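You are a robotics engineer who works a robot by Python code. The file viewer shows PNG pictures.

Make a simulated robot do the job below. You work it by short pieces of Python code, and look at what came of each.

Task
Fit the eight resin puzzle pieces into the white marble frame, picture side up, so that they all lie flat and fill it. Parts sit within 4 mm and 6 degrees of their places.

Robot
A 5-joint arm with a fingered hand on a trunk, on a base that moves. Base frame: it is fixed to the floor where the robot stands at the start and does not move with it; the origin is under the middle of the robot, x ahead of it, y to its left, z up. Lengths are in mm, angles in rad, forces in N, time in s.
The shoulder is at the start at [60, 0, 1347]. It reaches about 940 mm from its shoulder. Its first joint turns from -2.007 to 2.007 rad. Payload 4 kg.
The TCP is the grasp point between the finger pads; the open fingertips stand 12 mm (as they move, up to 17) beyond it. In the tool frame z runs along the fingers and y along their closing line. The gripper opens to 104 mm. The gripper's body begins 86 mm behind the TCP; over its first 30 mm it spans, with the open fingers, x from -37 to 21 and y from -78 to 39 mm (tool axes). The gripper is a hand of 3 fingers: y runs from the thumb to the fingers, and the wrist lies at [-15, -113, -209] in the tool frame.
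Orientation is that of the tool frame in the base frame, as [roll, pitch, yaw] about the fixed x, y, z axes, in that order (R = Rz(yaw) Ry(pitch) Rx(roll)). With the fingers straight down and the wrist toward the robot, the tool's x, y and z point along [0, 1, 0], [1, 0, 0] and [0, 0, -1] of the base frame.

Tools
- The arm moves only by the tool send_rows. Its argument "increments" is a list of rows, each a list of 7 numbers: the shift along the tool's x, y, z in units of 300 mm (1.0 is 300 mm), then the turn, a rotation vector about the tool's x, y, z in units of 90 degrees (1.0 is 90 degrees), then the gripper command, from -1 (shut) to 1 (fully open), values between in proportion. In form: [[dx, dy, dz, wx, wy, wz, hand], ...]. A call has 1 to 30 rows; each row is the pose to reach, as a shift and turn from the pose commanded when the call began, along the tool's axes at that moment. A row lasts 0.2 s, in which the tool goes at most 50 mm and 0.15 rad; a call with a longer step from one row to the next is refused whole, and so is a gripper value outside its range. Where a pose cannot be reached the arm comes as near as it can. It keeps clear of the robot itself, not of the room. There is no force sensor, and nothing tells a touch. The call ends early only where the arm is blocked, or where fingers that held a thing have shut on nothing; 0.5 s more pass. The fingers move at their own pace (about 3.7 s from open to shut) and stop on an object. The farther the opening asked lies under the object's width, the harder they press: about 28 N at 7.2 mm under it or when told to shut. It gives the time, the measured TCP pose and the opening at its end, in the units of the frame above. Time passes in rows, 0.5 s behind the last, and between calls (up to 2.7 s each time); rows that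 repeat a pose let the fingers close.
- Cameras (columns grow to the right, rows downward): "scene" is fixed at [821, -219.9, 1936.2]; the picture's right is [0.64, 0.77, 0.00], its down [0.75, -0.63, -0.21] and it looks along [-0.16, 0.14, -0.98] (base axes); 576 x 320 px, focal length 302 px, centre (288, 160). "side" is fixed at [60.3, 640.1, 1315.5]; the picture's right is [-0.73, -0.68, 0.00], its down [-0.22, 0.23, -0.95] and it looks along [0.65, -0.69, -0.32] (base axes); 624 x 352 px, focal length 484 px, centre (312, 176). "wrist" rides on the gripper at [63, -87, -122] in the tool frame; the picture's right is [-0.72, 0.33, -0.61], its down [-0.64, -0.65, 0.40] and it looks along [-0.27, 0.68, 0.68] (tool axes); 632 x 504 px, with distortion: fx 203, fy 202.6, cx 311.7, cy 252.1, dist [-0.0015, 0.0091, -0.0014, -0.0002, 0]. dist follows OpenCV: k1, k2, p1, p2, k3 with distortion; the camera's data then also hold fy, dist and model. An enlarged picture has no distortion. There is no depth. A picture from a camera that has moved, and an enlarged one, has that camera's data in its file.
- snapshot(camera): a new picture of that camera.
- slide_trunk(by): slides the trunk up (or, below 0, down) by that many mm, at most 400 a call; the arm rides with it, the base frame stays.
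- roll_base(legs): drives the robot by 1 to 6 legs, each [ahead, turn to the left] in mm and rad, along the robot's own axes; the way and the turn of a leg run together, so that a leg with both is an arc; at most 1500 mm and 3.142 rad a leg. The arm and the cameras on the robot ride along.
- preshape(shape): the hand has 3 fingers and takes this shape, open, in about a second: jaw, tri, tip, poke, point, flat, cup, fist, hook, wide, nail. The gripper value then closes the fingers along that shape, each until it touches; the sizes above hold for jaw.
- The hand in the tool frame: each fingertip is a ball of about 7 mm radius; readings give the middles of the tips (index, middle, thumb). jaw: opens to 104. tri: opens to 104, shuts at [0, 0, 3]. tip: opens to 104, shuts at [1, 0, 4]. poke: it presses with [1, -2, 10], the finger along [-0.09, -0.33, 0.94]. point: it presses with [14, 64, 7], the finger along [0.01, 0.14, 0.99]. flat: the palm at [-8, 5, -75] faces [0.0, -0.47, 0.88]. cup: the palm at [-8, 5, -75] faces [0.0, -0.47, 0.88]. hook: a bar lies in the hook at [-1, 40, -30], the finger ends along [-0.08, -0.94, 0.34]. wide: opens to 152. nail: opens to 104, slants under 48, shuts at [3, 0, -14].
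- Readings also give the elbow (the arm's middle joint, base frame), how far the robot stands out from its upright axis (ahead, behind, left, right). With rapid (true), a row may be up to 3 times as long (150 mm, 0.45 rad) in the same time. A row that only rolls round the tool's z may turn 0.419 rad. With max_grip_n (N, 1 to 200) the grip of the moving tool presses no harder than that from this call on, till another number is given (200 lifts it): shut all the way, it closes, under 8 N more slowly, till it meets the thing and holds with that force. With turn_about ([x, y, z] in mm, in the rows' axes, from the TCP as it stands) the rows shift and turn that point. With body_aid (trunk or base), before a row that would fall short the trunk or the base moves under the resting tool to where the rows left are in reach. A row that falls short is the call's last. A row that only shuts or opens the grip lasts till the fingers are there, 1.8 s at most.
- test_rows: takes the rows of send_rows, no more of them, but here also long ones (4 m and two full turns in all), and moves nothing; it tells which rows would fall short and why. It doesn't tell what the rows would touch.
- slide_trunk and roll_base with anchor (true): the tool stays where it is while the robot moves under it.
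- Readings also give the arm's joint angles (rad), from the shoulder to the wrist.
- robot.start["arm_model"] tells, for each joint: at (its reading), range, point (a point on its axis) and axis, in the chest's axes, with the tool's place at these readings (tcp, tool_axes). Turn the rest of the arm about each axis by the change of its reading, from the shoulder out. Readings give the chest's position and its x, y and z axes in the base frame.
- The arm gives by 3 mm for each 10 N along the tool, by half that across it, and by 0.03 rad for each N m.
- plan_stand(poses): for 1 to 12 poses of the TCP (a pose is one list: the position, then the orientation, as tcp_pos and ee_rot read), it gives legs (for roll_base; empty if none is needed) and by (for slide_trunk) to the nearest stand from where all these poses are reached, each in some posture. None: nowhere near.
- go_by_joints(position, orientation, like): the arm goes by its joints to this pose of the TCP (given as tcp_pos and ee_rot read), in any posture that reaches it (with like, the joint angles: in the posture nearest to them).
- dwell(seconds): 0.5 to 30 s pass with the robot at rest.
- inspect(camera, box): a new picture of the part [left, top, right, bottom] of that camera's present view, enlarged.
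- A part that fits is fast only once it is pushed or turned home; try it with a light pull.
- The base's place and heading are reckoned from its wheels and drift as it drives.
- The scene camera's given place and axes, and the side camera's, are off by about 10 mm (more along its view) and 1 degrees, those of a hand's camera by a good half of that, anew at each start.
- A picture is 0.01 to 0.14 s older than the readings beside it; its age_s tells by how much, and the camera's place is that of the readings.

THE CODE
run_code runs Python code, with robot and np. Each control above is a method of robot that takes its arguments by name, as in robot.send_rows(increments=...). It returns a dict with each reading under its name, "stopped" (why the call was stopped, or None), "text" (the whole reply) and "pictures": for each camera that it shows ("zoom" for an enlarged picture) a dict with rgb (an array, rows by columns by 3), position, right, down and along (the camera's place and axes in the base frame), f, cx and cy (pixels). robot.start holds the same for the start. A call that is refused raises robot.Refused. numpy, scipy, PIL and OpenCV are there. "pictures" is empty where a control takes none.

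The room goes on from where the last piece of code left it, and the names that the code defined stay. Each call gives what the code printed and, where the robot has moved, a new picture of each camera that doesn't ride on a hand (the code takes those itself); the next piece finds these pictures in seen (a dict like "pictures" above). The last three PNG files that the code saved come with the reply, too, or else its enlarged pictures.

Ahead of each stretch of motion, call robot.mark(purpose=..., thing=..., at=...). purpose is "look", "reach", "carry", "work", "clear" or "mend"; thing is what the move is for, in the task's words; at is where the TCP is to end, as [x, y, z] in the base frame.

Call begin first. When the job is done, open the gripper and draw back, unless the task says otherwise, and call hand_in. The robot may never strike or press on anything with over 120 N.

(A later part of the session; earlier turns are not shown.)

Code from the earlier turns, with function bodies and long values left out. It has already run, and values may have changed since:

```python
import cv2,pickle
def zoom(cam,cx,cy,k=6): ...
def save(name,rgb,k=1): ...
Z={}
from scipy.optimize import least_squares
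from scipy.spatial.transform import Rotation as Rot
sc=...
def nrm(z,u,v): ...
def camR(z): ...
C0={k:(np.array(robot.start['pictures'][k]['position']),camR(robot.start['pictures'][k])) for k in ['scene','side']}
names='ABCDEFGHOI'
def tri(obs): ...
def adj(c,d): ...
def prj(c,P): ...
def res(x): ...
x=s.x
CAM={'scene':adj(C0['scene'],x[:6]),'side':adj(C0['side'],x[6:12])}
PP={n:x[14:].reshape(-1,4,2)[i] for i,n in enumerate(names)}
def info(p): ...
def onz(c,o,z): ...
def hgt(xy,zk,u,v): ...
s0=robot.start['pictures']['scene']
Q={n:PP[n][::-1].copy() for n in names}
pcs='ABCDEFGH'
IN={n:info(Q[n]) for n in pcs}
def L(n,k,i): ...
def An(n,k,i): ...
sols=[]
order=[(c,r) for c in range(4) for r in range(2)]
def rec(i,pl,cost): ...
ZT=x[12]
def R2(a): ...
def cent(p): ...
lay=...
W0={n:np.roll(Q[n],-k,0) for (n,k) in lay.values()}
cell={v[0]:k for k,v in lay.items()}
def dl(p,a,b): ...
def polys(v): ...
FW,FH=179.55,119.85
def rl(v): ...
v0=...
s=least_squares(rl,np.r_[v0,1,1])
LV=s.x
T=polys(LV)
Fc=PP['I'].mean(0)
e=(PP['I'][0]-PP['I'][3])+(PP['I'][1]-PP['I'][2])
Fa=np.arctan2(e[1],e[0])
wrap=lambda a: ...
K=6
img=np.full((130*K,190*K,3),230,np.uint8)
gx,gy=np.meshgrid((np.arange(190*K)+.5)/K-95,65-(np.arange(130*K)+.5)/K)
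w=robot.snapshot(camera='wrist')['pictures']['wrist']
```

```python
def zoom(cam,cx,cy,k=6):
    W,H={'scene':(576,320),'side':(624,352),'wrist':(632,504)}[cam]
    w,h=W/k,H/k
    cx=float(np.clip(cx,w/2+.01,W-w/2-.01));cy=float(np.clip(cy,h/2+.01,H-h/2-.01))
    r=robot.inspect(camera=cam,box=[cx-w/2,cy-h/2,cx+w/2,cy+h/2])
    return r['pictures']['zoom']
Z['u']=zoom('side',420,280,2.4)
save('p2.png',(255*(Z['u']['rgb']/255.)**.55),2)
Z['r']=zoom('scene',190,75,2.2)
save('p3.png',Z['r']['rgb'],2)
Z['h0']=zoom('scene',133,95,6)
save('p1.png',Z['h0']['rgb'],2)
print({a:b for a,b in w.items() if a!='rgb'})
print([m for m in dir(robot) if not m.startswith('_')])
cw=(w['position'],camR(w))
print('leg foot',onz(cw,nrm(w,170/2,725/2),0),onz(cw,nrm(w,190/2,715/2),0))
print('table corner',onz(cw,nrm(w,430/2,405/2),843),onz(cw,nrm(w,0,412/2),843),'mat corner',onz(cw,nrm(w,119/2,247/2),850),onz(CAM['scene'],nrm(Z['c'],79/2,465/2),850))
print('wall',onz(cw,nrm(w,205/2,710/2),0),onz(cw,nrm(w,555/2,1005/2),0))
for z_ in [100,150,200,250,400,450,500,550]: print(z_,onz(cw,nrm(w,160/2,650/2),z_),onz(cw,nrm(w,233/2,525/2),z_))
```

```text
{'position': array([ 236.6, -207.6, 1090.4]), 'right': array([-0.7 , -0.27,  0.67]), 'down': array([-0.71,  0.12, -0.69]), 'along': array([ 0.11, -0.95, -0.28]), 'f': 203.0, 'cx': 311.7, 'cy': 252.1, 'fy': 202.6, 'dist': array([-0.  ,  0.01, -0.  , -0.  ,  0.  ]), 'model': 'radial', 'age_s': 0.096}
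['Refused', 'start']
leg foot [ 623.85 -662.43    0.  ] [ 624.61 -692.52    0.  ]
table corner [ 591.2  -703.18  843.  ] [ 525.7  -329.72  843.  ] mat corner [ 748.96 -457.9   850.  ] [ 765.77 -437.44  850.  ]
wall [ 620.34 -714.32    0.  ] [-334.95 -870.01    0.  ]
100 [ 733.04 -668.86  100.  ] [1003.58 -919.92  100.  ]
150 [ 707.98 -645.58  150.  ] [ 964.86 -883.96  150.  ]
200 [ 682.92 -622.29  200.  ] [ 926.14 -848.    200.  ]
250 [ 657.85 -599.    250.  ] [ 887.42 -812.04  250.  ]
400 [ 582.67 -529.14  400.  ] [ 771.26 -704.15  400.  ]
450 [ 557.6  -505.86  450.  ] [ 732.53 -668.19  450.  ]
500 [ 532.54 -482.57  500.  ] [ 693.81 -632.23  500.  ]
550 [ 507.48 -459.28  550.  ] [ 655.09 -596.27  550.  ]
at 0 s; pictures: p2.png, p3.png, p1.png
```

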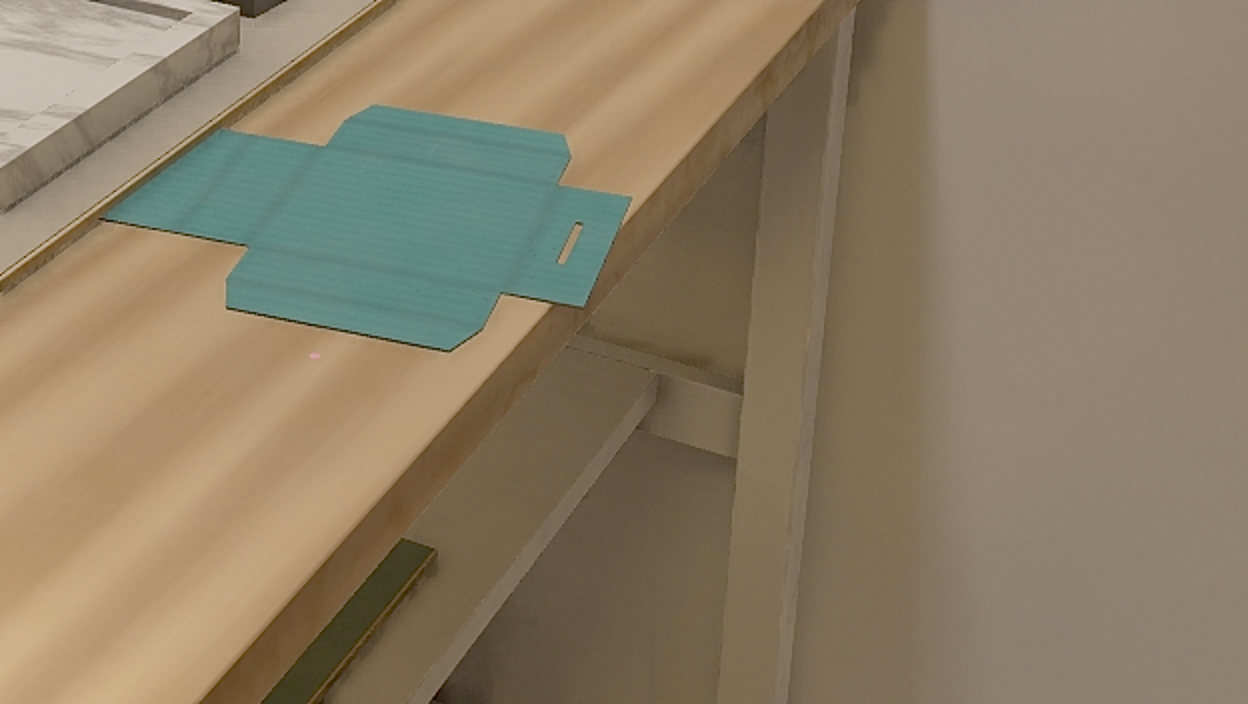

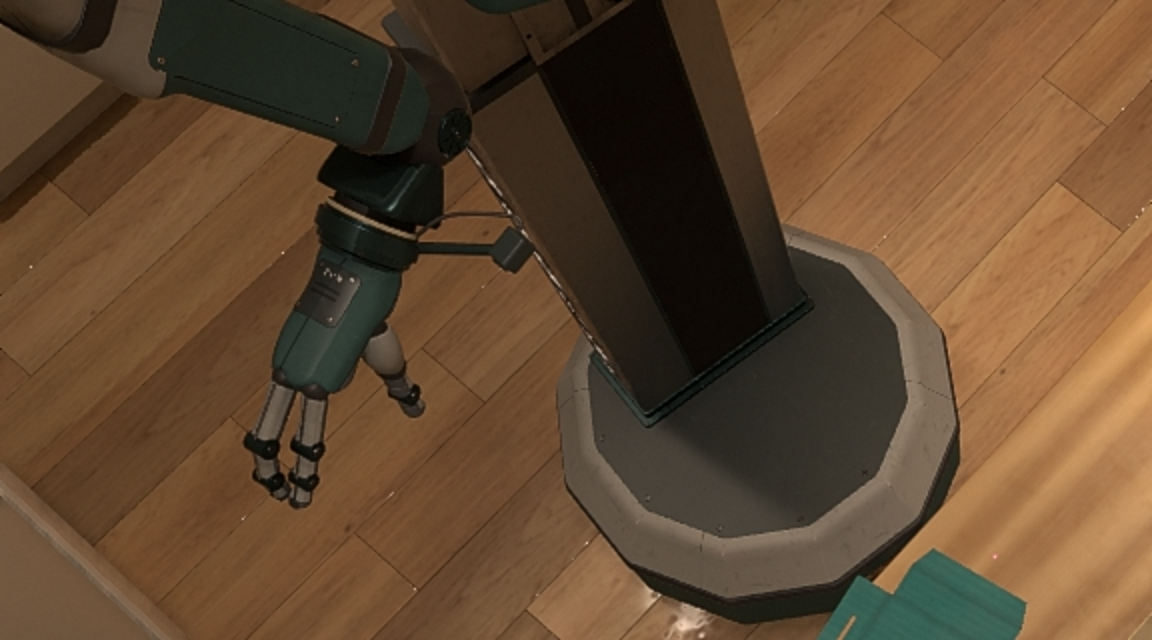

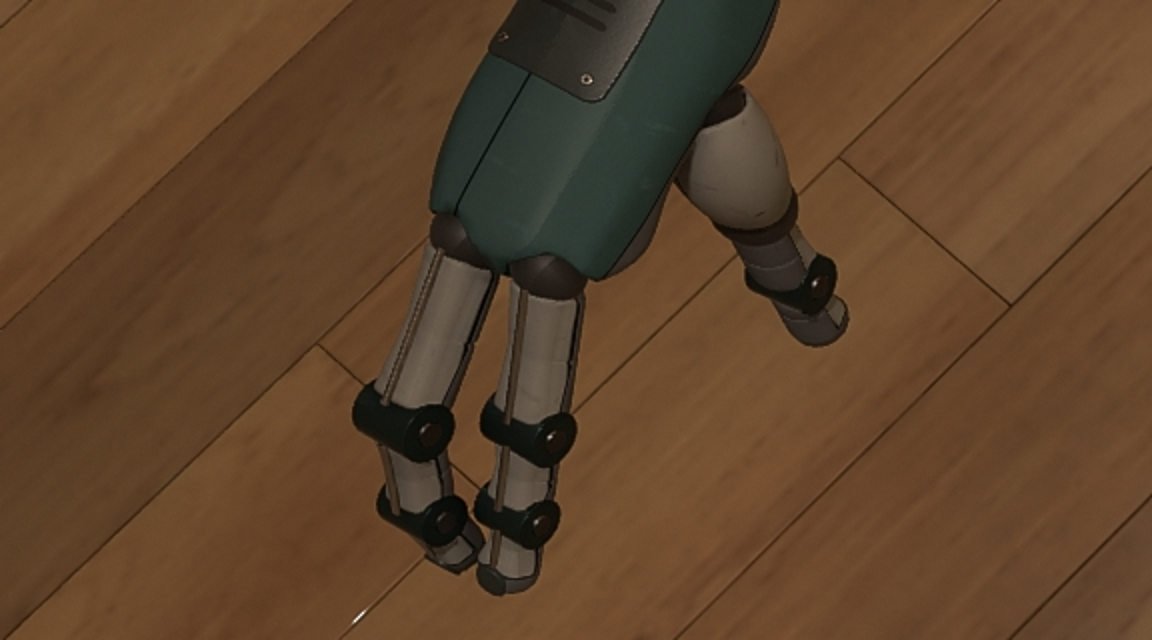

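```python
Z['w1']=zoom('wrist',55,100,6)
Z['w2']=zoom('wrist',180,195,6)
Z['w3']=zoom('wrist',100,310,4)
Z['w4']=zoom('wrist',310,300,3)
save('p1.png',np.vstack([np.hstack([Z['w1']['rgb'],Z['w2']['rgb']]),np.hstack([255*(Z['w3']['rgb']/255.)**.55,255*(Z['w4']['rgb']/255.)**.7])]))
Z['e']=zoom('scene',190,255,3)
save('p2.png',Z['e']['rgb'],2)
Z['s6']=zoom('side',430,190,5)
save('p3.png',Z['s6']['rgb'],2)
for k in ['w1','w2','w3','w4']: print({a:b for a,b in Z[k].items() if a!='rgb'})
```

```text
{'position': array([ 236.6, -207.6, 1090.4]), 'right': array([-0.7 , -0.27,  0.67]), 'down': array([-0.71,  0.12, -0.69]), 'along': array([ 0.11, -0.95, -0.28]), 'f': 1221.7, 'cx': 1797.9, 'cy': 1132.9, 'age_s': 0.096}
{'position': array([ 236.6, -207.6, 1090.4]), 'right': array([-0.7 , -0.27,  0.67]), 'down': array([-0.71,  0.12, -0.69]), 'along': array([ 0.11, -0.95, -0.28]), 'f': 1217.1, 'cx': 1101.8, 'cy': 593.0, 'age_s': 0.096}
{'position': array([ 236.6, -207.6, 1090.4]), 'right': array([-0.7 , -0.27,  0.67]), 'down': array([-0.71,  0.12, -0.69]), 'along': array([ 0.11, -0.95, -0.28]), 'f': 812.7, 'cx': 1144.4, 'cy': 19.8, 'age_s': 0.096}
{'position': array([ 236.6, -207.6, 1090.4]), 'right': array([-0.7 , -0.27,  0.67]), 'down': array([-0.71,  0.12, -0.69]), 'along': array([ 0.11, -0.95, -0.28]), 'f': 607.4, 'cx': 320.8, 'cy': 108.1, 'age_s': 0.096}
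at 0 s; pictures: p1.png, p2.png, p3.png
```

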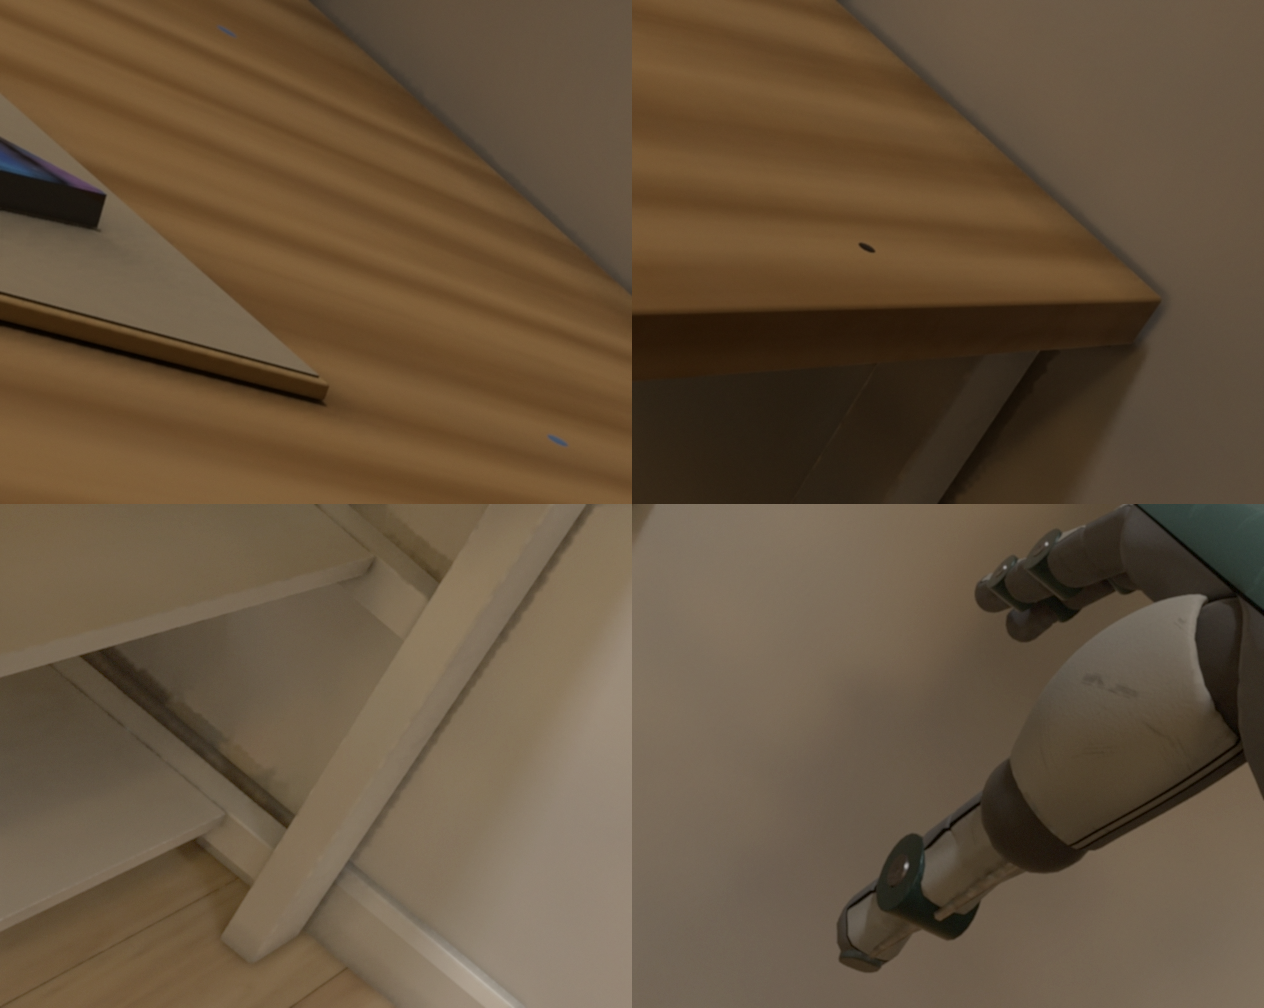

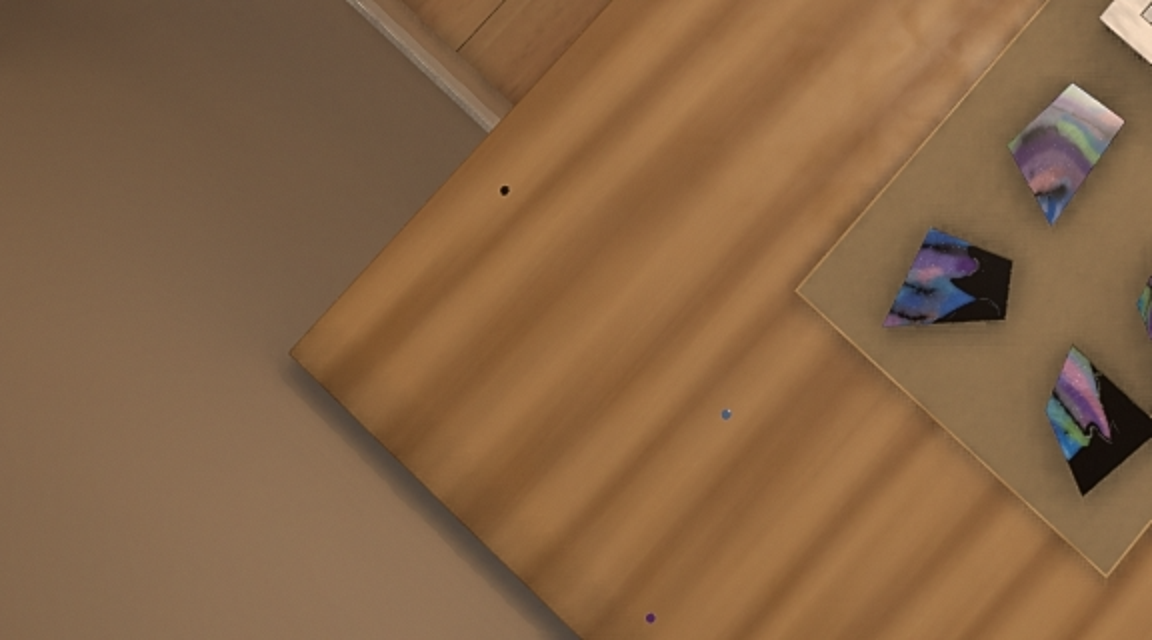

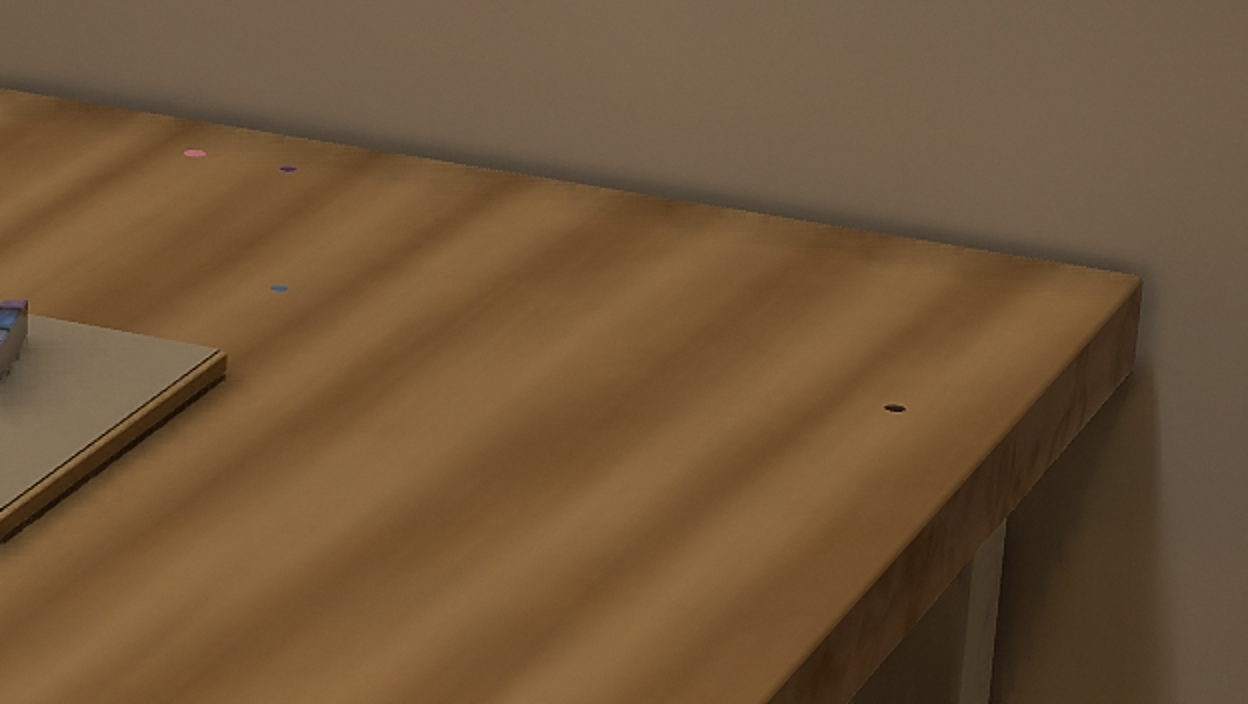

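```python
def Rof(r): return Rot.from_euler('xyz',r['ee_rot']).as_matrix()
st=robot.start;p0=np.array(st['tcp_pos']);R0_=Rof(st)
WC0=(R0_.T@(w['position']-p0),R0_.T@camR(w));print(WC0)
ex={'black':[('scene','e',504.5/2,190/2),('side','s6',894.5/2,408/2),('wrist','w2',235,247.5)],
'blue':[('scene','e',726.5/2,414/2),('side','s6',279.5/2,288.5/2),('wrist','w1',558,440.5)],
'purple':[('scene','e',650/2,618/2),('side','s6',288/2,168.5/2)],
'corner':[('scene','e',289/2,353/2),('side','s6',1142/2,279/2),('wrist','w2',530,298)],
'felt':[('scene','c',85/2,465/2),('side','s6',218/2,349/2),('wrist','w1',319,375)],
'shelf':[('wrist','w3',375,54),('side','u',657/2,372/2)]}
tips=np.array(st['fingertips'])@R0_.T+p0
to1=np.array([nrm(Z['h0'],u/2,v/2) for u,v in [(507,567),(455,548),(820,320)]])
to3=np.array([nrm(Z['w4'],u-632,v-504) for u,v in [(993,594),(1024,624),(866,941)]])
def cams3(x):
    return {'scene':adj(C0['scene'],x[:6]),'side':adj(C0['side'],x[6:12]),'wrist':adj(cw,x[94:100])}
def res2(x):
    r=list(res(x[:94]));c=cams3(x);E=x[100:].reshape(-1,3)
    for P,(k,ob) in zip(E,ex.items()):
        for cn,zk,u,v in ob: r+=list((prj(c[cn],P)[0]-nrm(Z[zk],u,v))*Z[zk]['f']/(1.5 if k in('corner','shelf','felt') else .5))
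    r+=list((E[:3,2]-E[:3,2].mean())/.1)
    r+=list((prj(c['wrist'],np.r_[x[14:94].reshape(-1,4,2)[5,3],x[12]])[0]-nrm(Z['w1'],106,194))*1220/.7)
    r+=list(((prj(c['scene'],tips)-to1)*1808/2.5).ravel())+list(((prj(c['wrist'],tips)-to3)*607/4).ravel())
    r+=list(x[94:97]/4)+list(x[97:100]/.007)
    return np.array(r)
cc={'scene':CAM['scene'],'side':CAM['side'],'wrist':cw}
E0=[tri([(cc[cn],nrm(Z[zk],u,v)) for cn,zk,u,v in ob]) for ob in ex.values()]
s=least_squares(res2,np.r_[x,np.zeros(6),np.ravel(E0)],x_scale='jac');x2=s.x
print(x2[:3],np.degrees(x2[3:6]),x2[6:9],np.degrees(x2[9:12]),x2[94:97],np.degrees(x2[97:100]),x2[12:14]);print(s.fun[160:])
print(dict(zip(ex,x2[100:].reshape(-1,3))))
cov=np.linalg.inv(s.jac.T@s.jac);print('sd',np.sqrt(np.diag(cov))[[12,86,87]])
PP2={n:x2[14:94].reshape(-1,4,2)[i] for i,n in enumerate(names)}
print(PP2['I'].mean(0),info(PP2['I']))
```

```text
(array([  64.51,  -86.4 , -123.72]), array([[-0.72, -0.64, -0.27],
       [ 0.32, -0.65,  0.68],
       [-0.61,  0.4 ,  0.68]]))
[-13.28 -14.59  -3.2 ] [ 0.17 -0.89  0.33] [-1.05 -5.27  1.1 ] [ 0.45 -0.8  -0.79] [-1.73 14.87  4.15] [ 0.66 -0.22  0.48] [860.62 871.7 ]
[-1.66 -1.82 -0.4   0.25 -1.3   0.48 -0.13 -0.66  0.14  0.66 -1.17 -1.15  0.86 -0.47  0.84 -1.56 -0.21 -0.18  0.66 -0.39 -0.86  0.4   0.39  0.32  0.21  0.6
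  0.18  1.    0.66 -0.38 -1.06 -0.59  0.69  0.78  0.04  0.15  0.26 -0.16 -0.12  0.06 -0.05 -0.35  0.36  0.45 -0.53  0.25  0.28 -0.35 -0.3   1.25  0.28  0.13
 -1.04 -1.02 -0.28 -0.29  0.08  0.31 -0.08  0.08 -0.17 -0.43  3.72  1.04  1.64 -0.55  1.19]
{'black': array([ 601.59, -545.81,  840.83]), 'blue': array([ 783.68, -520.78,  840.9 ]), 'purple': array([ 843.55, -619.  ,  840.91]), 'corner': array([ 597.38, -693.22,  839.57]), 'felt': array([ 756.11, -447.07,  849.41]), 'shelf': array([ 717.03, -629.35,  484.45])}
sd [1.81 2.9  2.57]
[804.82 -97.71] (array([119.65, 179.42, 119.71, 179.19]), array([90.01, 90.01, 89.88, 90.1 ]), np.float64(-21459.342857542288))
at 0 s; pictures: none, as the robot has not moved
```

```python
c_=cams3(x2);CAM={'scene':c_['scene'],'side':c_['side']};ZT,ZR=x2[12:14];PP=PP2
am=st['arm_model'];AT=np.array(am['at']);PT=np.array(am['point']);AX=np.array(am['axis'])
U_,_,V_=np.linalg.svd(np.array(am['tool_axes']).T);RT0=U_@V_;TC0=np.array(am['tcp'])
def fk(q):
    p=TC0.copy();R=RT0.copy()
    for j in [6,5,3,1,0]:
        M=Rot.from_rotvec(AX[j]/np.linalg.norm(AX[j])*(q[j]-AT[j])).as_matrix();p=PT[j]+M@(p-PT[j]);R=M@R
    return p,R
WR=RT0.T@(PT[5]-TC0);AR=RT0.T@AX[6];AR/=np.linalg.norm(AR);print(WR,AR)
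rad0=np.array([np.cos(-AT[0]),np.sin(-AT[0]),0])
pit=lambda d:np.arctan2(d[2],d@rad0)
L1=np.linalg.norm(PT[3]-PT[1]);L2=np.linalg.norm(PT[5]-PT[3]);a1,a2,a3=pit(PT[3]-PT[1]),pit(PT[5]-PT[3]),pit(AX[6])
def ik(p,R):
    """chest frame; returns q, out-of-plane angle"""
    wv=p+R@WR-PT[1];az=np.arctan2(wv[1],wv[0]);r=np.hypot(*wv[:2]);D=np.linalg.norm(wv)
    rd=np.array([np.cos(az),np.sin(az),0]);tg=np.array([-rd[1],rd[0],0])
    if D>L1+L2: return None,9
    b=np.arctan2(wv[2],r);b1=b+np.arccos((L1**2+D**2-L2**2)/2/L1/D);b2=b-np.arccos((L2**2+D**2-L1**2)/2/L2/D)
    a=R@AR;b3=np.arctan2(a[2],a@rd)
    q=np.zeros(7);q[0]=-az;q[1]=AT[1]-(b1-a1);q[3]=AT[3]-((b2-b1)-(a2-a1));q[5]=AT[5]-((b3-b2)-(a3-a2))
    q[6]=np.arctan2(np.cross(tg,R[:,0])@a,tg@R[:,0])
    return q,np.arcsin(a@tg)
print(ik(TC0,RT0));qq=np.array([.3,1.2,0,1.3,0,.5,2.]);print(ik(*fk(qq)))
RD=np.array([[0,1,0],[1,0,0],[0,0,-1.]]).T
def Rz(a): return Rot.from_rotvec([0,0,a]).as_matrix()
def Rtool(g,t,al=0): return Rz(g)@Rot.from_rotvec([0,al,0]).as_matrix()@RD@Rot.from_rotvec([0,t,0]).as_matrix()
# table frame: origin at the pocket centre, U into the table, V to the left
Fc=PP['I'].mean(0);e=(PP['I'][0]-PP['I'][3])+(PP['I'][1]-PP['I'][2]);Fa=np.arctan2(e[1],e[0]);TA=Fa-np.pi/2
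toT=lambda p:(np.asarray(p)[...,:2]-Fc)@R2(TA)
print('TA',np.degrees(TA),'corner',toT([597.4,-693.2]),'shelf',toT([717,-629]),'robot',toT([0,0]))
for uv in [(200,200),(290,100),(380,0),(242,153),(254,134),(419,118),(462,147),(561,117),(571,24),(483,28)]: print(uv,toT(onz(CAM['scene'],nrm(s0,*uv),841)))
Q={n:PP[n][::-1].copy() for n in names}
W0={n:toT(np.roll(Q[n],-k,0)) for (n,k) in lay.values()}
def rig(a,b):
    ca,cb=a.mean(0),b.mean(0);M=(a-ca).T@(b-cb);t=np.arctan2(M[0,1]-M[1,0],M[0,0]+M[1,1]);return t,cb-R2(t)@ca
TG={1:{n:T[n]@R2(np.pi/2).T for n in pcs},2:{n:T[n]@R2(-np.pi/2).T for n in pcs}}
def gdir(p,ax):
    e1=p[(1+ax)%4]-p[ax];e2=p[(2+ax)%4]-p[(3+ax)%4];e=e1/np.linalg.norm(e1)+e2/np.linalg.norm(e2)
    return np.arctan2(e[1],e[0])+np.pi/2, abs(wrap(np.arctan2(*e1[::-1])-np.arctan2(*e2[::-1])))/2
for n in pcs: print(n,cent(W0[n]),[np.degrees(wrap(2*gdir(W0[n],a)[0])/2).round() for a in(0,1)],[np.degrees(rig(W0[n],TG[k][n])[0]).round(1) for k in(1,2)])
for t in [0,10,20,30,40]:
    R=Rtool(0,np.radians(t));a=R@AR;print(t,np.degrees(np.arctan2(a[1],a[0])),R@WR,R@np.array([63,-87,-122]))
```

```text
[ -15.06 -113.52 -209.18] [0.  0.6 0.8]
(array([ 1.17,  1.04,  0.  ,  2.54,  0.  , -1.59,  0.04]), np.float64(4.3847008593749155e-05))
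(array([0.3, 1.2, 0. , 1.3, 0. , 0.5, 2. ]), np.float64(-4.35867589749586e-06))
TA 9.740909278985278 corner [-305.18 -551.81] shelf [-176.45 -508.77] robot [-776.69  232.47]
(200, 200) [-299.15 -274.17]
(290, 100) [-304.18  226.84]
(380, 0) [-310.01  808.74]
(242, 153) [-302.26  -48.39]
(254, 134) [-317.69   35.04]
(419, 118) [115.74 495.06]
(462, 147) [305.38 508.24]
(561, 117) [528.48 858.85]
(571, 24) [ 352.88 1240.34]
(483, 28) [ 87.74 983.48]
A [-18.57 285.5 ] [np.float64(-2.0), np.float64(-87.0)] [np.float64(-6.8), np.float64(173.2)]
B [ 63.45 287.1 ] [np.float64(36.0), np.float64(-61.0)] [np.float64(-23.5), np.float64(156.5)]
C [-46.3  176.26] [np.float64(53.0), np.float64(-20.0)] [np.float64(-65.3), np.float64(114.7)]
D [ 64.36 172.27] [np.float64(44.0), np.float64(-61.0)] [np.float64(150.0), np.float64(-30.0)]
E [ -44.45 -175.62] [np.float64(83.0), np.float64(-0.0)] [np.float64(-95.2), np.float64(84.8)]
F [ -42.23 -274.43] [np.float64(25.0), np.float64(-59.0)] [np.float64(146.0), np.float64(-34.0)]
G [  68.91 -201.85] [np.float64(1.0), np.float64(71.0)] [np.float64(11.6), np.float64(-168.4)]
H [  68.03 -276.96] [np.float64(4.0), np.float64(78.0)] [np.float64(-170.2), np.float64(9.8)]
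0 0.0024200491173374684 [-113.52  -15.06  209.18] [-87.  63. 122.]
10 12.979633816634099 [-113.52  -51.16  203.38] [-87.    40.86 131.09]
20 24.415291511949345 [-113.52  -85.7   191.41] [-87.    17.47 136.19]
30 33.568144876205345 [-113.52 -117.63  173.62] [-87.    -6.44 137.16]
40 40.467149394952756 [-113.52 -146.    150.56] [-87.   -30.16 133.95]
at 0 s; pictures: none, as the robot has not moved
```

```python
import time
SZ=1190;ZP=ZT+6
def options(n,sol,U0,hd,tmax=33,devs=(-8,-4,0,4,8)):
    """base track passes (U0,0) with heading hd (table frame); s = place along the track"""
    h=np.array([np.cos(hd),np.sin(hd)]);o=np.array([U0,0])+60*h;out=[]
    th=rig(W0[n],TG[sol][n])[0];cs=[cent(W0[n]),cent(TG[sol][n])]
    for ax in(0,1):
      g0,hw=gdir(W0[n],ax)
      for side in(0,np.pi):
        for dev in devs:
          for t in range(-tmax,tmax+1):
            Rt=RTS[t];ss=[];fl=[]
            for c,dth in zip(cs,(0,th)):
                M=R2(g0+side+np.radians(dev)+dth);wv=c+M@Rt[0][:2];a=M@Rt[1][:2];dz=ZP+Rt[0][2]-SZ
                det=h[0]*a[1]-h[1]*a[0]
                if abs(det)<.1:break
                s_=((wv-o)[0]*a[1]-(wv-o)[1]*a[0])/det;d=wv-o-s_*h;b=o+(s_-60)*h
                D=np.hypot(np.linalg.norm(d),dz)
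                if D>680 or D<300 or b[1]<-225 or b[0]>-485 or abs(wrap(np.arctan2(d[1],d[0])-hd))>1.88:break
                f=int(a@d<0)
                if f and abs(t)<9:break
                ss.append(s_);fl.append(f)
            if len(ss)==2 and sum(fl)<2: out.append((ss[0],ss[1],fl[0],fl[1],ax,side,dev,t,.12*t*t+1.5*dev*dev))
    return out
RTS={t:(Rtool(0,np.radians(t))@WR,Rtool(0,np.radians(t))@AR) for t in range(-45,46)}
for sol in(1,2):
  for U0,hd in [(-500,-90),(-520,-82),(-540,-77),(-560,-72),(-500,90),(-560,80)]:
    O={n:options(n,sol,U0,np.radians(hd)) for n in pcs}
    print(sol,U0,hd,{n:(len(O[n]),int(min([abs(o[0]-o[1]) for o in O[n]]or[-1])),min([abs(o[7]) for o in O[n]]or[-1])) for n in pcs})
```

```text
1 -500 -90 {'A': (246, 81, 0), 'B': (145, 0, 8), 'C': (50, 401, 17), 'D': (3, 94, 15), 'E': (0, -1, -1), 'F': (80, 606, 12), 'G': (187, 59, 0), 'H': (121, 28, 9)}
1 -520 -82 {'A': (248, 136, 0), 'B': (141, 7, 2), 'C': (39, 434, 16), 'D': (0, -1, -1), 'E': (0, -1, -1), 'F': (46, 658, 12), 'G': (181, 76, 0), 'H': (97, 81, 9)}
1 -540 -77 {'A': (236, 159, 0), 'B': (150, 25, 0), 'C': (28, 455, 12), 'D': (0, -1, -1), 'E': (0, -1, -1), 'F': (20, 711, 12), 'G': (168, 88, 0), 'H': (68, 110, 9)}
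1 -560 -72 {'A': (224, 179, 0), 'B': (165, 42, 0), 'C': (20, 471, 8), 'D': (0, -1, -1), 'E': (0, -1, -1), 'F': (0, -1, -1), 'G': (153, 101, 0), 'H': (49, 130, 9)}
1 -500 90 {'A': (139, 190, 0), 'B': (136, 0, 0), 'C': (0, -1, -1), 'D': (45, 92, 9), 'E': (0, -1, -1), 'F': (0, -1, -1), 'G': (54, 144, 0), 'H': (25, 116, 9)}
1 -560 80 {'A': (169, 163, 0), 'B': (152, 0, 0), 'C': (0, -1, -1), 'D': (0, -1, -1), 'E': (0, -1, -1), 'F': (0, -1, -1), 'G': (105, 110, 0), 'H': (69, 69, 9)}
2 -500 -90 {'A': (180, 176, 9), 'B': (28, 110, 9), 'C': (15, 527, 22), 'D': (80, 119, 15), 'E': (0, -1, -1), 'F': (73, 596, 13), 'G': (120, 0, 9), 'H': (150, 133, 0)}
2 -520 -82 {'A': (120, 149, 9), 'B': (18, 85, 9), 'C': (0, -1, -1), 'D': (98, 145, 8), 'E': (0, -1, -1), 'F': (35, 644, 13), 'G': (97, 0, 9), 'H': (149, 134, 0)}
2 -540 -77 {'A': (99, 137, 9), 'B': (8, 69, 9), 'C': (0, -1, -1), 'D': (117, 164, 4), 'E': (0, -1, -1), 'F': (5, 693, 19), 'G': (72, 0, 9), 'H': (143, 152, 0)}
2 -560 -72 {'A': (105, 120, 9), 'B': (3, 53, 9), 'C': (0, -1, -1), 'D': (135, 181, 1), 'E': (0, -1, -1), 'F': (0, -1, -1), 'G': (55, 0, 9), 'H': (134, 167, 0)}
2 -500 90 {'A': (150, 154, 9), 'B': (58, 67, 9), 'C': (0, -1, -1), 'D': (84, 123, 5), 'E': (0, -1, -1), 'F': (0, -1, -1), 'G': (32, 0, 9), 'H': (27, 194, 7)}
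2 -560 80 {'A': (117, 190, 9), 'B': (0, -1, -1), 'C': (0, -1, -1), 'D': (99, 129, 7), 'E': (0, -1, -1), 'F': (0, -1, -1), 'G': (67, 0, 9), 'H': (83, 159, 5)}
at 0 s; pictures: none, as the robot has not moved
```

```python
def ortho(z,c,zz,x0,x1,y0,y1,K,table=False):
    # picture: up = +x (or U), left = +y (or V)
    gy,gx=np.meshgrid(y1-(np.arange(int((y1-y0)*K))+.5)/K,x1-(np.arange(int((x1-x0)*K))+.5)/K)
    w_=np.c_[gx.ravel(),gy.ravel()]
    if table: w_=w_@R2(TA).T+Fc
    uv=prj(c,np.c_[w_,np.full(len(w_),zz)])*z['f']+[z['cx']-.5,z['cy']-.5]
    return cv2.remap(np.ascontiguousarray(z['rgb']),uv[:,0].reshape(gx.shape).astype('f4'),uv[:,1].reshape(gx.shape).astype('f4'),cv2.INTER_CUBIC)
Z['r2']=zoom('scene',225,85,2.6)
ims=[]
for zz in(150,250):
    im=ortho(Z['r2'],CAM['scene'],zz,-400,400,-400,400,.8);im=(255*(im/255.)**.7).astype(np.uint8)
    for k in range(0,641,80):cv2.line(im,(k,0),(k,640),(0,255,255),1);cv2.line(im,(0,k),(640,k),(0,255,255),1)
    ims.append(im)
save('p1.png',np.hstack(ims))
Z['r3']=zoom('scene',175,30,5);save('p2.png',255*(Z['r3']['rgb']/255.)**.7,2)
```

```text
at 0 s; pictures: p1.png, p2.png
```

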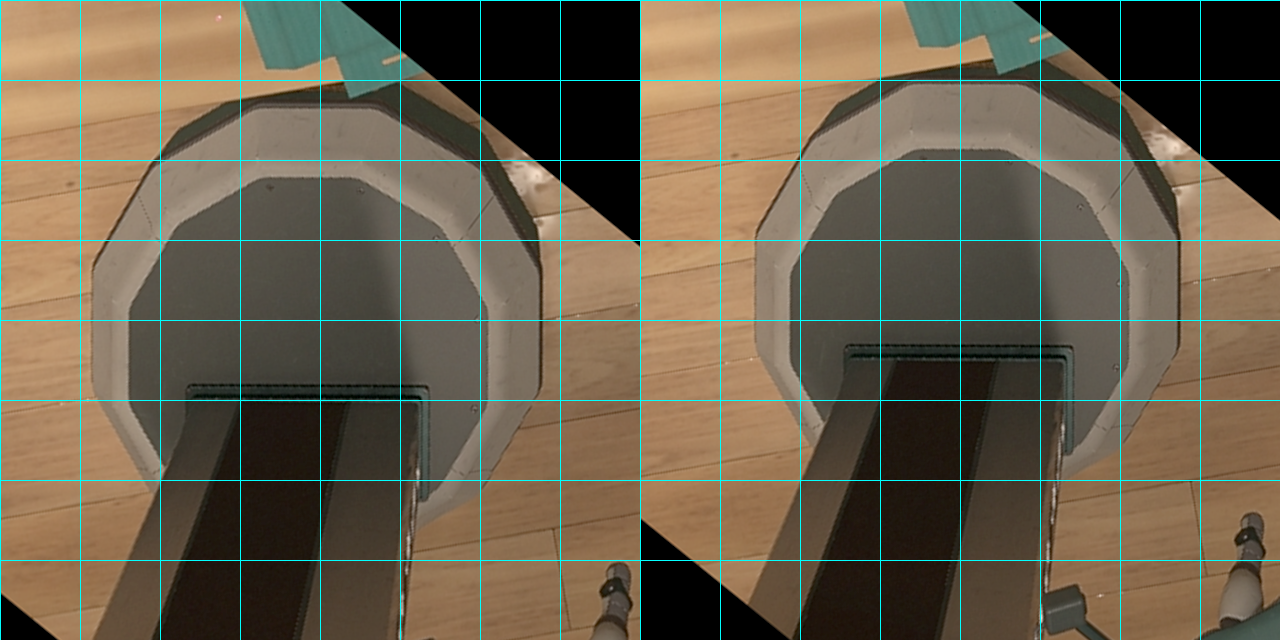

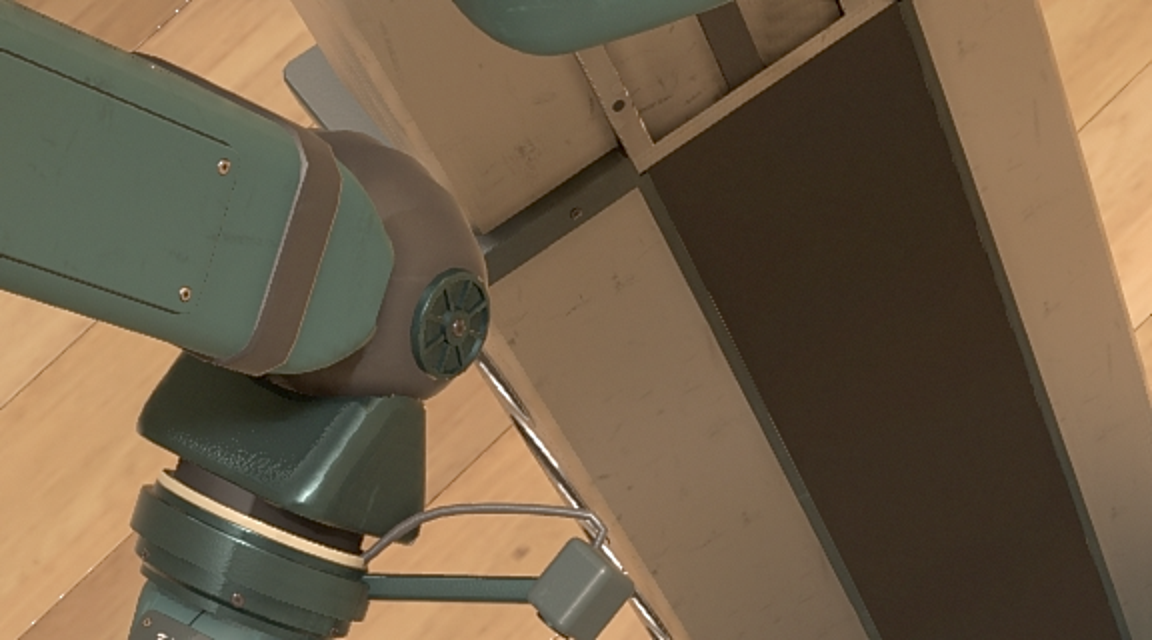

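```python
from scipy.optimize import minimize
def arc(b,a,t):
    c=a*np.sinc(t/2/np.pi);return np.array([b[0]+c*np.cos(b[2]+t/2),b[1]+c*np.sin(b[2]+t/2),b[2]+t])
COL=np.array([[-85,145],[-215,145],[-215,-145],[-85,-145]])
def room(b):
    c=COL@R2(b[2]).T+b[:2]
    return np.r_[-487-b[0],b[1]+215,-335-15*np.exp(-(c[:,1]/200)**4)-c[:,0]]
def cons(b,c,g,t,flip):
    R=Rtool(g,t);wv=np.r_[c,ZP]+R@WR-np.r_[b[:2]+60*np.array([np.cos(b[2]),np.sin(b[2])]),SZ];a=R@AR*(-1 if flip else 1)
    az=np.arctan2(wv[1],wv[0])
    return wrap(np.arctan2(a[1],a[0])-az),np.r_[682-np.linalg.norm(wv),np.linalg.norm(wv)-280,300*(1.86-abs(wrap(az-b[2])))]
G0={n:wrap(2*gdir(W0[n],0)[0])/2 for n in pcs};G0['E']-=np.pi
TH={n:rig(W0[n],TG[2][n])[0] for n in pcs};CW={n:cent(W0[n]) for n in pcs};CT={n:cent(TG[2][n]) for n in pcs}
def chain(v,seq,b0=None,show=False):
    b=v[:3]*[100,100,.2] if b0 is None else np.array(b0);eq=[];iq=list(room(b)) if b0 is None else [];cost=0;plan=[]
    for (n,f1,f2,pre),u in zip(seq,v[3:].reshape(-1,6)*[100,.2,100,.2,.2,.1]):
        if pre:
            iq+=list(room(arc(b,u[0]/2,u[1]/2)));b=arc(b,u[0],u[1]);iq+=list(room(b));cost+=np.hypot(u[0],20)+400*u[1]**2
        else: cost+=u[0]**2/100+u[1]**2*100
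        g=G0[n]+u[5]+np.pi*f1;e,i=cons(b,CW[n],g,u[4],f1);eq.append(e);iq+=list(i);bp=b
        for f in(.33,.66,1):iq+=list(room(arc(b,u[2]*f,u[3]*f)))
        b=arc(b,u[2],u[3]);e,i2=cons(b,CT[n],g+TH[n],u[4],f2);eq.append(e);iq+=list(i2)
        if f1 or f2: iq.append(300*(abs(u[4])-.17))
        t,d=np.degrees(u[4:6]);cost+=np.hypot(u[2],20)+400*u[3]**2+.1*t*t+.0004*t**4+2.5*d*d
        plan.append(dict(n=n,f1=f1,f2=f2,pre=u[:2],leg=u[2:4],t=u[4],dev=u[5],bp=bp,bq=b))
        if show: print(n,f1,f2,'pre',int(u[0]),int(np.degrees(u[1])),'pick at',(bp*[1,1,57.3]).round(),i.round(),'leg',int(u[2]),int(np.degrees(u[3])),'place at',(b*[1,1,57.3]).round(),i2.round(),'tau %.0f dev %.0f'%(t,d))
    return cost/100,np.array(eq)*5,np.array(iq)/100,plan
def solve(seq,init,b0=None,bi=(-500,540,-1.57)):
    v=np.r_[np.array(bi)/[100,100,.2],np.ravel([[a/100,0,c/100,tt/.2,np.radians(t)/.2,0] for a,c,tt,t in init])]
    memo={}
    def F(v):
        k=v.tobytes()
        if k not in memo:
            if len(memo)>300:memo.clear()
            memo[k]=chain(v,seq,b0)
        return memo[k]
    s=minimize(lambda v:F(v)[0],v,method='SLSQP',constraints=[dict(type='eq',fun=lambda v:F(v)[1]),dict(type='ineq',fun=lambda v:F(v)[2])],options=dict(maxiter=60,ftol=1e-4))
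    print(s.message,s.fun);return chain(s.x,seq,b0,True)[3]
t0=time.time()
seq=[('E',0,0,0),('D',0,0,0),('G',0,1,0),('C',1,0,0),('A',0,1,0),('B',1,0,0),('H',0,0,1),('F',0,0,1)]
init=[(0,-690,.3,34),(0,190,0,-5),(0,0,0,-20),(0,540,-.3,-25),(0,-260,0,-20),(0,-130,0,-28),(100,180,0,-25),(440,-620,0,-25)]
init=[(a,-c if a==0 else -abs(c),tt,t) for a,c,tt,t in init]
plan=solve(seq,init);print(time.time()-t0)
```

```text
Optimization terminated successfully 52.7699032863529
E 0 0 pre 0 0 pick at [-525.  528. -103.] [ 10. 392. 306.] leg 705 32 place at [-487. -167.  -71.] [283. 119.  32.] tau 28 dev 10
D 0 0 pre 0 0 pick at [-487. -167.  -71.] [121. 281.  -0.] leg -193 -26 place at [-508.   23.  -97.] [291. 111.  21.] tau -5 dev -1
G 0 1 pre 0 0 pick at [-508.   23.  -97.] [182. 220. 134.] leg 0 14 place at [-508.   24.  -82.] [ 81. 321. 151.] tau -16 dev 3
C 1 0 pre 0 0 pick at [-508.   24.  -82.] [ 48. 354.  -0.] leg -574 -16 place at [-509.  597.  -98.] [ 71. 331. 257.] tau -17 dev -7
A 0 1 pre 0 0 pick at [-509.  597.  -98.] [232. 170. 183.] leg 263 20 place at [-499.  334.  -78.] [  0. 402. 325.] tau -19 dev -1
B 1 0 pre 0 0 pick at [-499.  334.  -78.] [  0. 402. 146.] leg 123 -14 place at [-488.  212.  -92.] [224. 178. 193.] tau -16 dev -14
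H 0 0 pre 273 0 pick at [-498.  -62.  -92.] [198. 204. 157.] leg -197 1 place at [-495.  136.  -90.] [255. 147. 115.] tau -14 dev -1
F 0 0 pre 350 0 pick at [-494. -215.  -90.] [334.  68.  87.] leg -600 -1 place at [-493.  385.  -91.] [166. 236. 258.] tau -18 dev -2
1.0457870960235596
at 0 s; pictures: none, as the robot has not moved
```

```python
b00=np.r_[toT([0.5,-.2]),0.002-TA]
SZ=1150
def mk(sq): 
    I={'G':(0,0,0,-20),'C':(0,-540,-.3,-25),'E':(0,690,.5,30),'D':(0,-190,-.3,-5),'H':(0,-180,0,-25),'B':(0,130,0,-20),'F':(0,-620,0,-25),'A':(0,260,0,-20)}
    return [((380 if i==0 else 200)*s[3],)+I[s[0]][1:] for i,s in enumerate(sq)]
for sq in ([('G',0,1,1),('C',1,0,0),('E',0,0,0),('D',0,0,0),('H',0,0,0),('B',0,1,0),('F',0,0,1),('A',0,1,0)],
  [('G',0,1,1),('C',1,0,0),('E',0,0,0),('D',0,0,0),('H',0,0,0),('B',1,0,0),('F',0,0,1),('A',0,1,0)],
  [('G',0,1,1),('C',1,0,0),('E',0,0,0),('D',0,0,0),('H',0,0,0),('B',1,0,0),('A',0,1,0),('F',0,0,0)],
  [('G',0,1,1),('C',1,0,0),('E',0,0,0),('D',0,0,0),('H',0,0,0),('A',0,1,0),('B',0,1,0),('F',0,0,0)]):
    ini=mk(sq)
    if sq[-1][0]=='F': ini=[(a,b,c,25 if s[0]=='A' else d) for (a,b,c,d),s in zip(ini,sq)]
    solve(sq,ini,b00)
```

```text
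Iteration limit reached 340.4641545653192
G 0 1 pre 403 -77 pick at [-529.  -48.  -87.] [190. 212. 150.] leg -22 9 place at [-532.  -25.  -78.] [ 73. 329. 136.] tau -11 dev 4
C 1 0 pre 0 0 pick at [-532.  -25.  -78.] [  2. 400.   3.] leg -602 -24 place at [-525.  573. -103.] [ 87. 315. 215.] tau -24 dev 4
E 0 0 pre 0 0 pick at [-525.  573. -103.] [  1. 401. 296.] leg 711 30 place at [-498. -130.  -73.] [318.  84.  11.] tau -46 dev 88
D 0 0 pre 0 0 pick at [-498. -130.  -73.] [141. 261.   4.] leg -185 -20 place at [-521.   53.  -93.] [298. 104.  54.] tau -12 dev 5
H 0 0 pre 0 0 pick at [-521.   53.  -93.] [150. 252. 211.] leg -175 29 place at [-557.  223.  -63.] [219. 183. 316.] tau 12 dev -46
B 0 1 pre 0 0 pick at [-557.  223.  -63.] [186. 216. 171.] leg 106 -18 place at [-526.  122.  -82.] [  0. 402. 196.] tau -10 dev -12
F 0 0 pre 240 -9 pick at [-511. -118.  -91.] [316.  86. 140.] leg -683 -1 place at [-490.  566.  -92.] [ 59. 343. 311.] tau -17 dev -15
A 0 1 pre 50 187 pick at [-490.  566.  -92.] [268. 134. 207.] leg 221 0 place at [-498.  344.  -92.] [ -0. 402. 246.] tau -10 dev -10
Iteration limit reached 854.0783802377667
G 0 1 pre 651 -79 pick at [-383. -223.  -89.] [357.  45. 131.] leg -170 34 place at [-437.  -64.  -54.] [ 98. 304. 169.] tau 55 dev -26
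C 1 0 pre 0 0 pick at [-437.  -64.  -54.] [109. 293.  48.] leg -487 28 place at [-809.  243.  -25.] [ -5. 407. 489.] tau 4 dev -7
E 0 0 pre 0 0 pick at [-809.  243.  -25.] [-19. 421. 540.] leg 553 -70 place at [-551. -208.  -95.] [155. 247. -87.] tau -9 dev 75
D 0 0 pre 0 0 pick at [-551. -208.  -95.] [ 68. 334. -86.] leg -171 -10 place at [-520.  -40. -106.] [270. 132. -25.] tau -98 dev 70
H 0 0 pre 0 0 pick at [-520.  -40. -106.] [192. 210. 111.] leg -123 144 place at [-598.   12.   39.] [239. 163. 329.] tau 26 dev -52
B 1 0 pre 0 0 pick at [-598.   12.   39.] [-101.  503.  469.] leg -3 -76 place at [-602.   12.  -37.] [210. 192. 393.] tau -15 dev 10
F 0 0 pre 90 -54 pick at [-564.  -67.  -92.] [240. 162. 186.] leg -473 -12 place at [-499.  401. -104.] [141. 261. 195.] tau -12 dev -7
A 0 1 pre -4 0 pick at [-499.  401. -104.] [290. 112.  31.] leg 176 1 place at [-540.  230. -103.] [  3. 399. 129.] tau -11 dev -3
Iteration limit reached 9915.35914183622
G 0 1 pre 462 -78 pick at [-494.  -89.  -88.] [283. 119. 122.] leg 19 26 place at [-489. -108.  -62.] [ 42. 360. 184.] tau -50 dev 45
C 1 0 pre 0 0 pick at [-489. -108.  -62.] [ -5. 407.  38.] leg -569 -46 place at [-540.  444. -108.] [151. 251. 137.] tau -31 dev 20
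E 0 0 pre 0 0 pick at [-540.  444. -108.] [ -4. 406. 252.] leg 678 44 place at [-489. -216.  -63.] [152. 250.  41.] tau 120 dev -3
D 0 0 pre 0 0 pick at [-489. -216.  -63.] [135. 267.   1.] leg -317 89 place at [-760. -123.   26.] [137. 265. 492.] tau -101 dev 52
H 0 0 pre 0 0 pick at [-760. -123.   26.] [ -2. 404. 353.] leg 304 3 place at [-489.   17.   29.] [320.  82. 392.] tau -10 dev -5
B 1 0 pre 0 0 pick at [-489.   17.   29.] [ -7. 409. 539.] leg -186 70 place at [-566. -141.   99.] [198. 204.  49.] tau -21 dev 15
A 0 1 pre -30 -2743 pick at [-566. -141.   99.] [133. 269. 206.] leg 121 -182 place at [-490. -130.  -83.] [ 69. 333.   4.] tau 10 dev 18
F 0 0 pre -11 -4461 pick at [-490. -130.  -83.] [367.  35. 174.] leg -704 -12 place at [-502.  573.  -95.] [ 67. 335. 293.] tau -32 dev 3
Iteration limit reached 956180.1263039294
G 0 1 pre 531 -78 pick at [-455. -139.  -89.] [275. 127. 161.] leg -89 18 place at [-471.  -51.  -70.] [113. 289. 112.] tau 29 dev -15
C 1 0 pre 0 0 pick at [-471.  -51.  -70.] [ 67. 335. -13.] leg -306 12 place at [-608.  222.  -57.] [184. 218. 312.] tau 9 dev -18
E 0 0 pre 0 0 pick at [-608.  222.  -57.] [192. 210. 368.] leg 428 -31 place at [-486. -182.  -89.] [ 293.  109. -120.] tau 52 dev -21
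D 0 0 pre 0 0 pick at [-486. -182.  -89.] [133. 269. -79.] leg -161 -83 place at [-389.  -71. -173.] [ 387.   15. -377.] tau -35 dev 52
H 0 0 pre 0 0 pick at [-389.  -71. -173.] [ 237.  165. -209.] leg -331 26 place at [ -81.   42. -147.] [ 592. -190. -193.] tau 10 dev -30
A 0 1 pre 0 0 pick at [ -81.   42. -147.] [ 487.  -85. -115.] leg 582 23 place at [-490. -367. -123.] [-176.  578. -309.] tau 54 dev 5
B 0 1 pre -883 -91 pick at [-490. -367. -123.] [-114.  516. -351.] leg -215 94 place at [-536. -181.  -29.] [ 22. 380. 314.] tau -18 dev 38
F 0 0 pre -286 -6 pick at [-536. -181.  -29.] [334.  68. 391.] leg -521 -29 place at [-910.  175.  -58.] [-187.  589.  260.] tau 696 dev -752
at 0 s; pictures: none, as the robot has not moved
```

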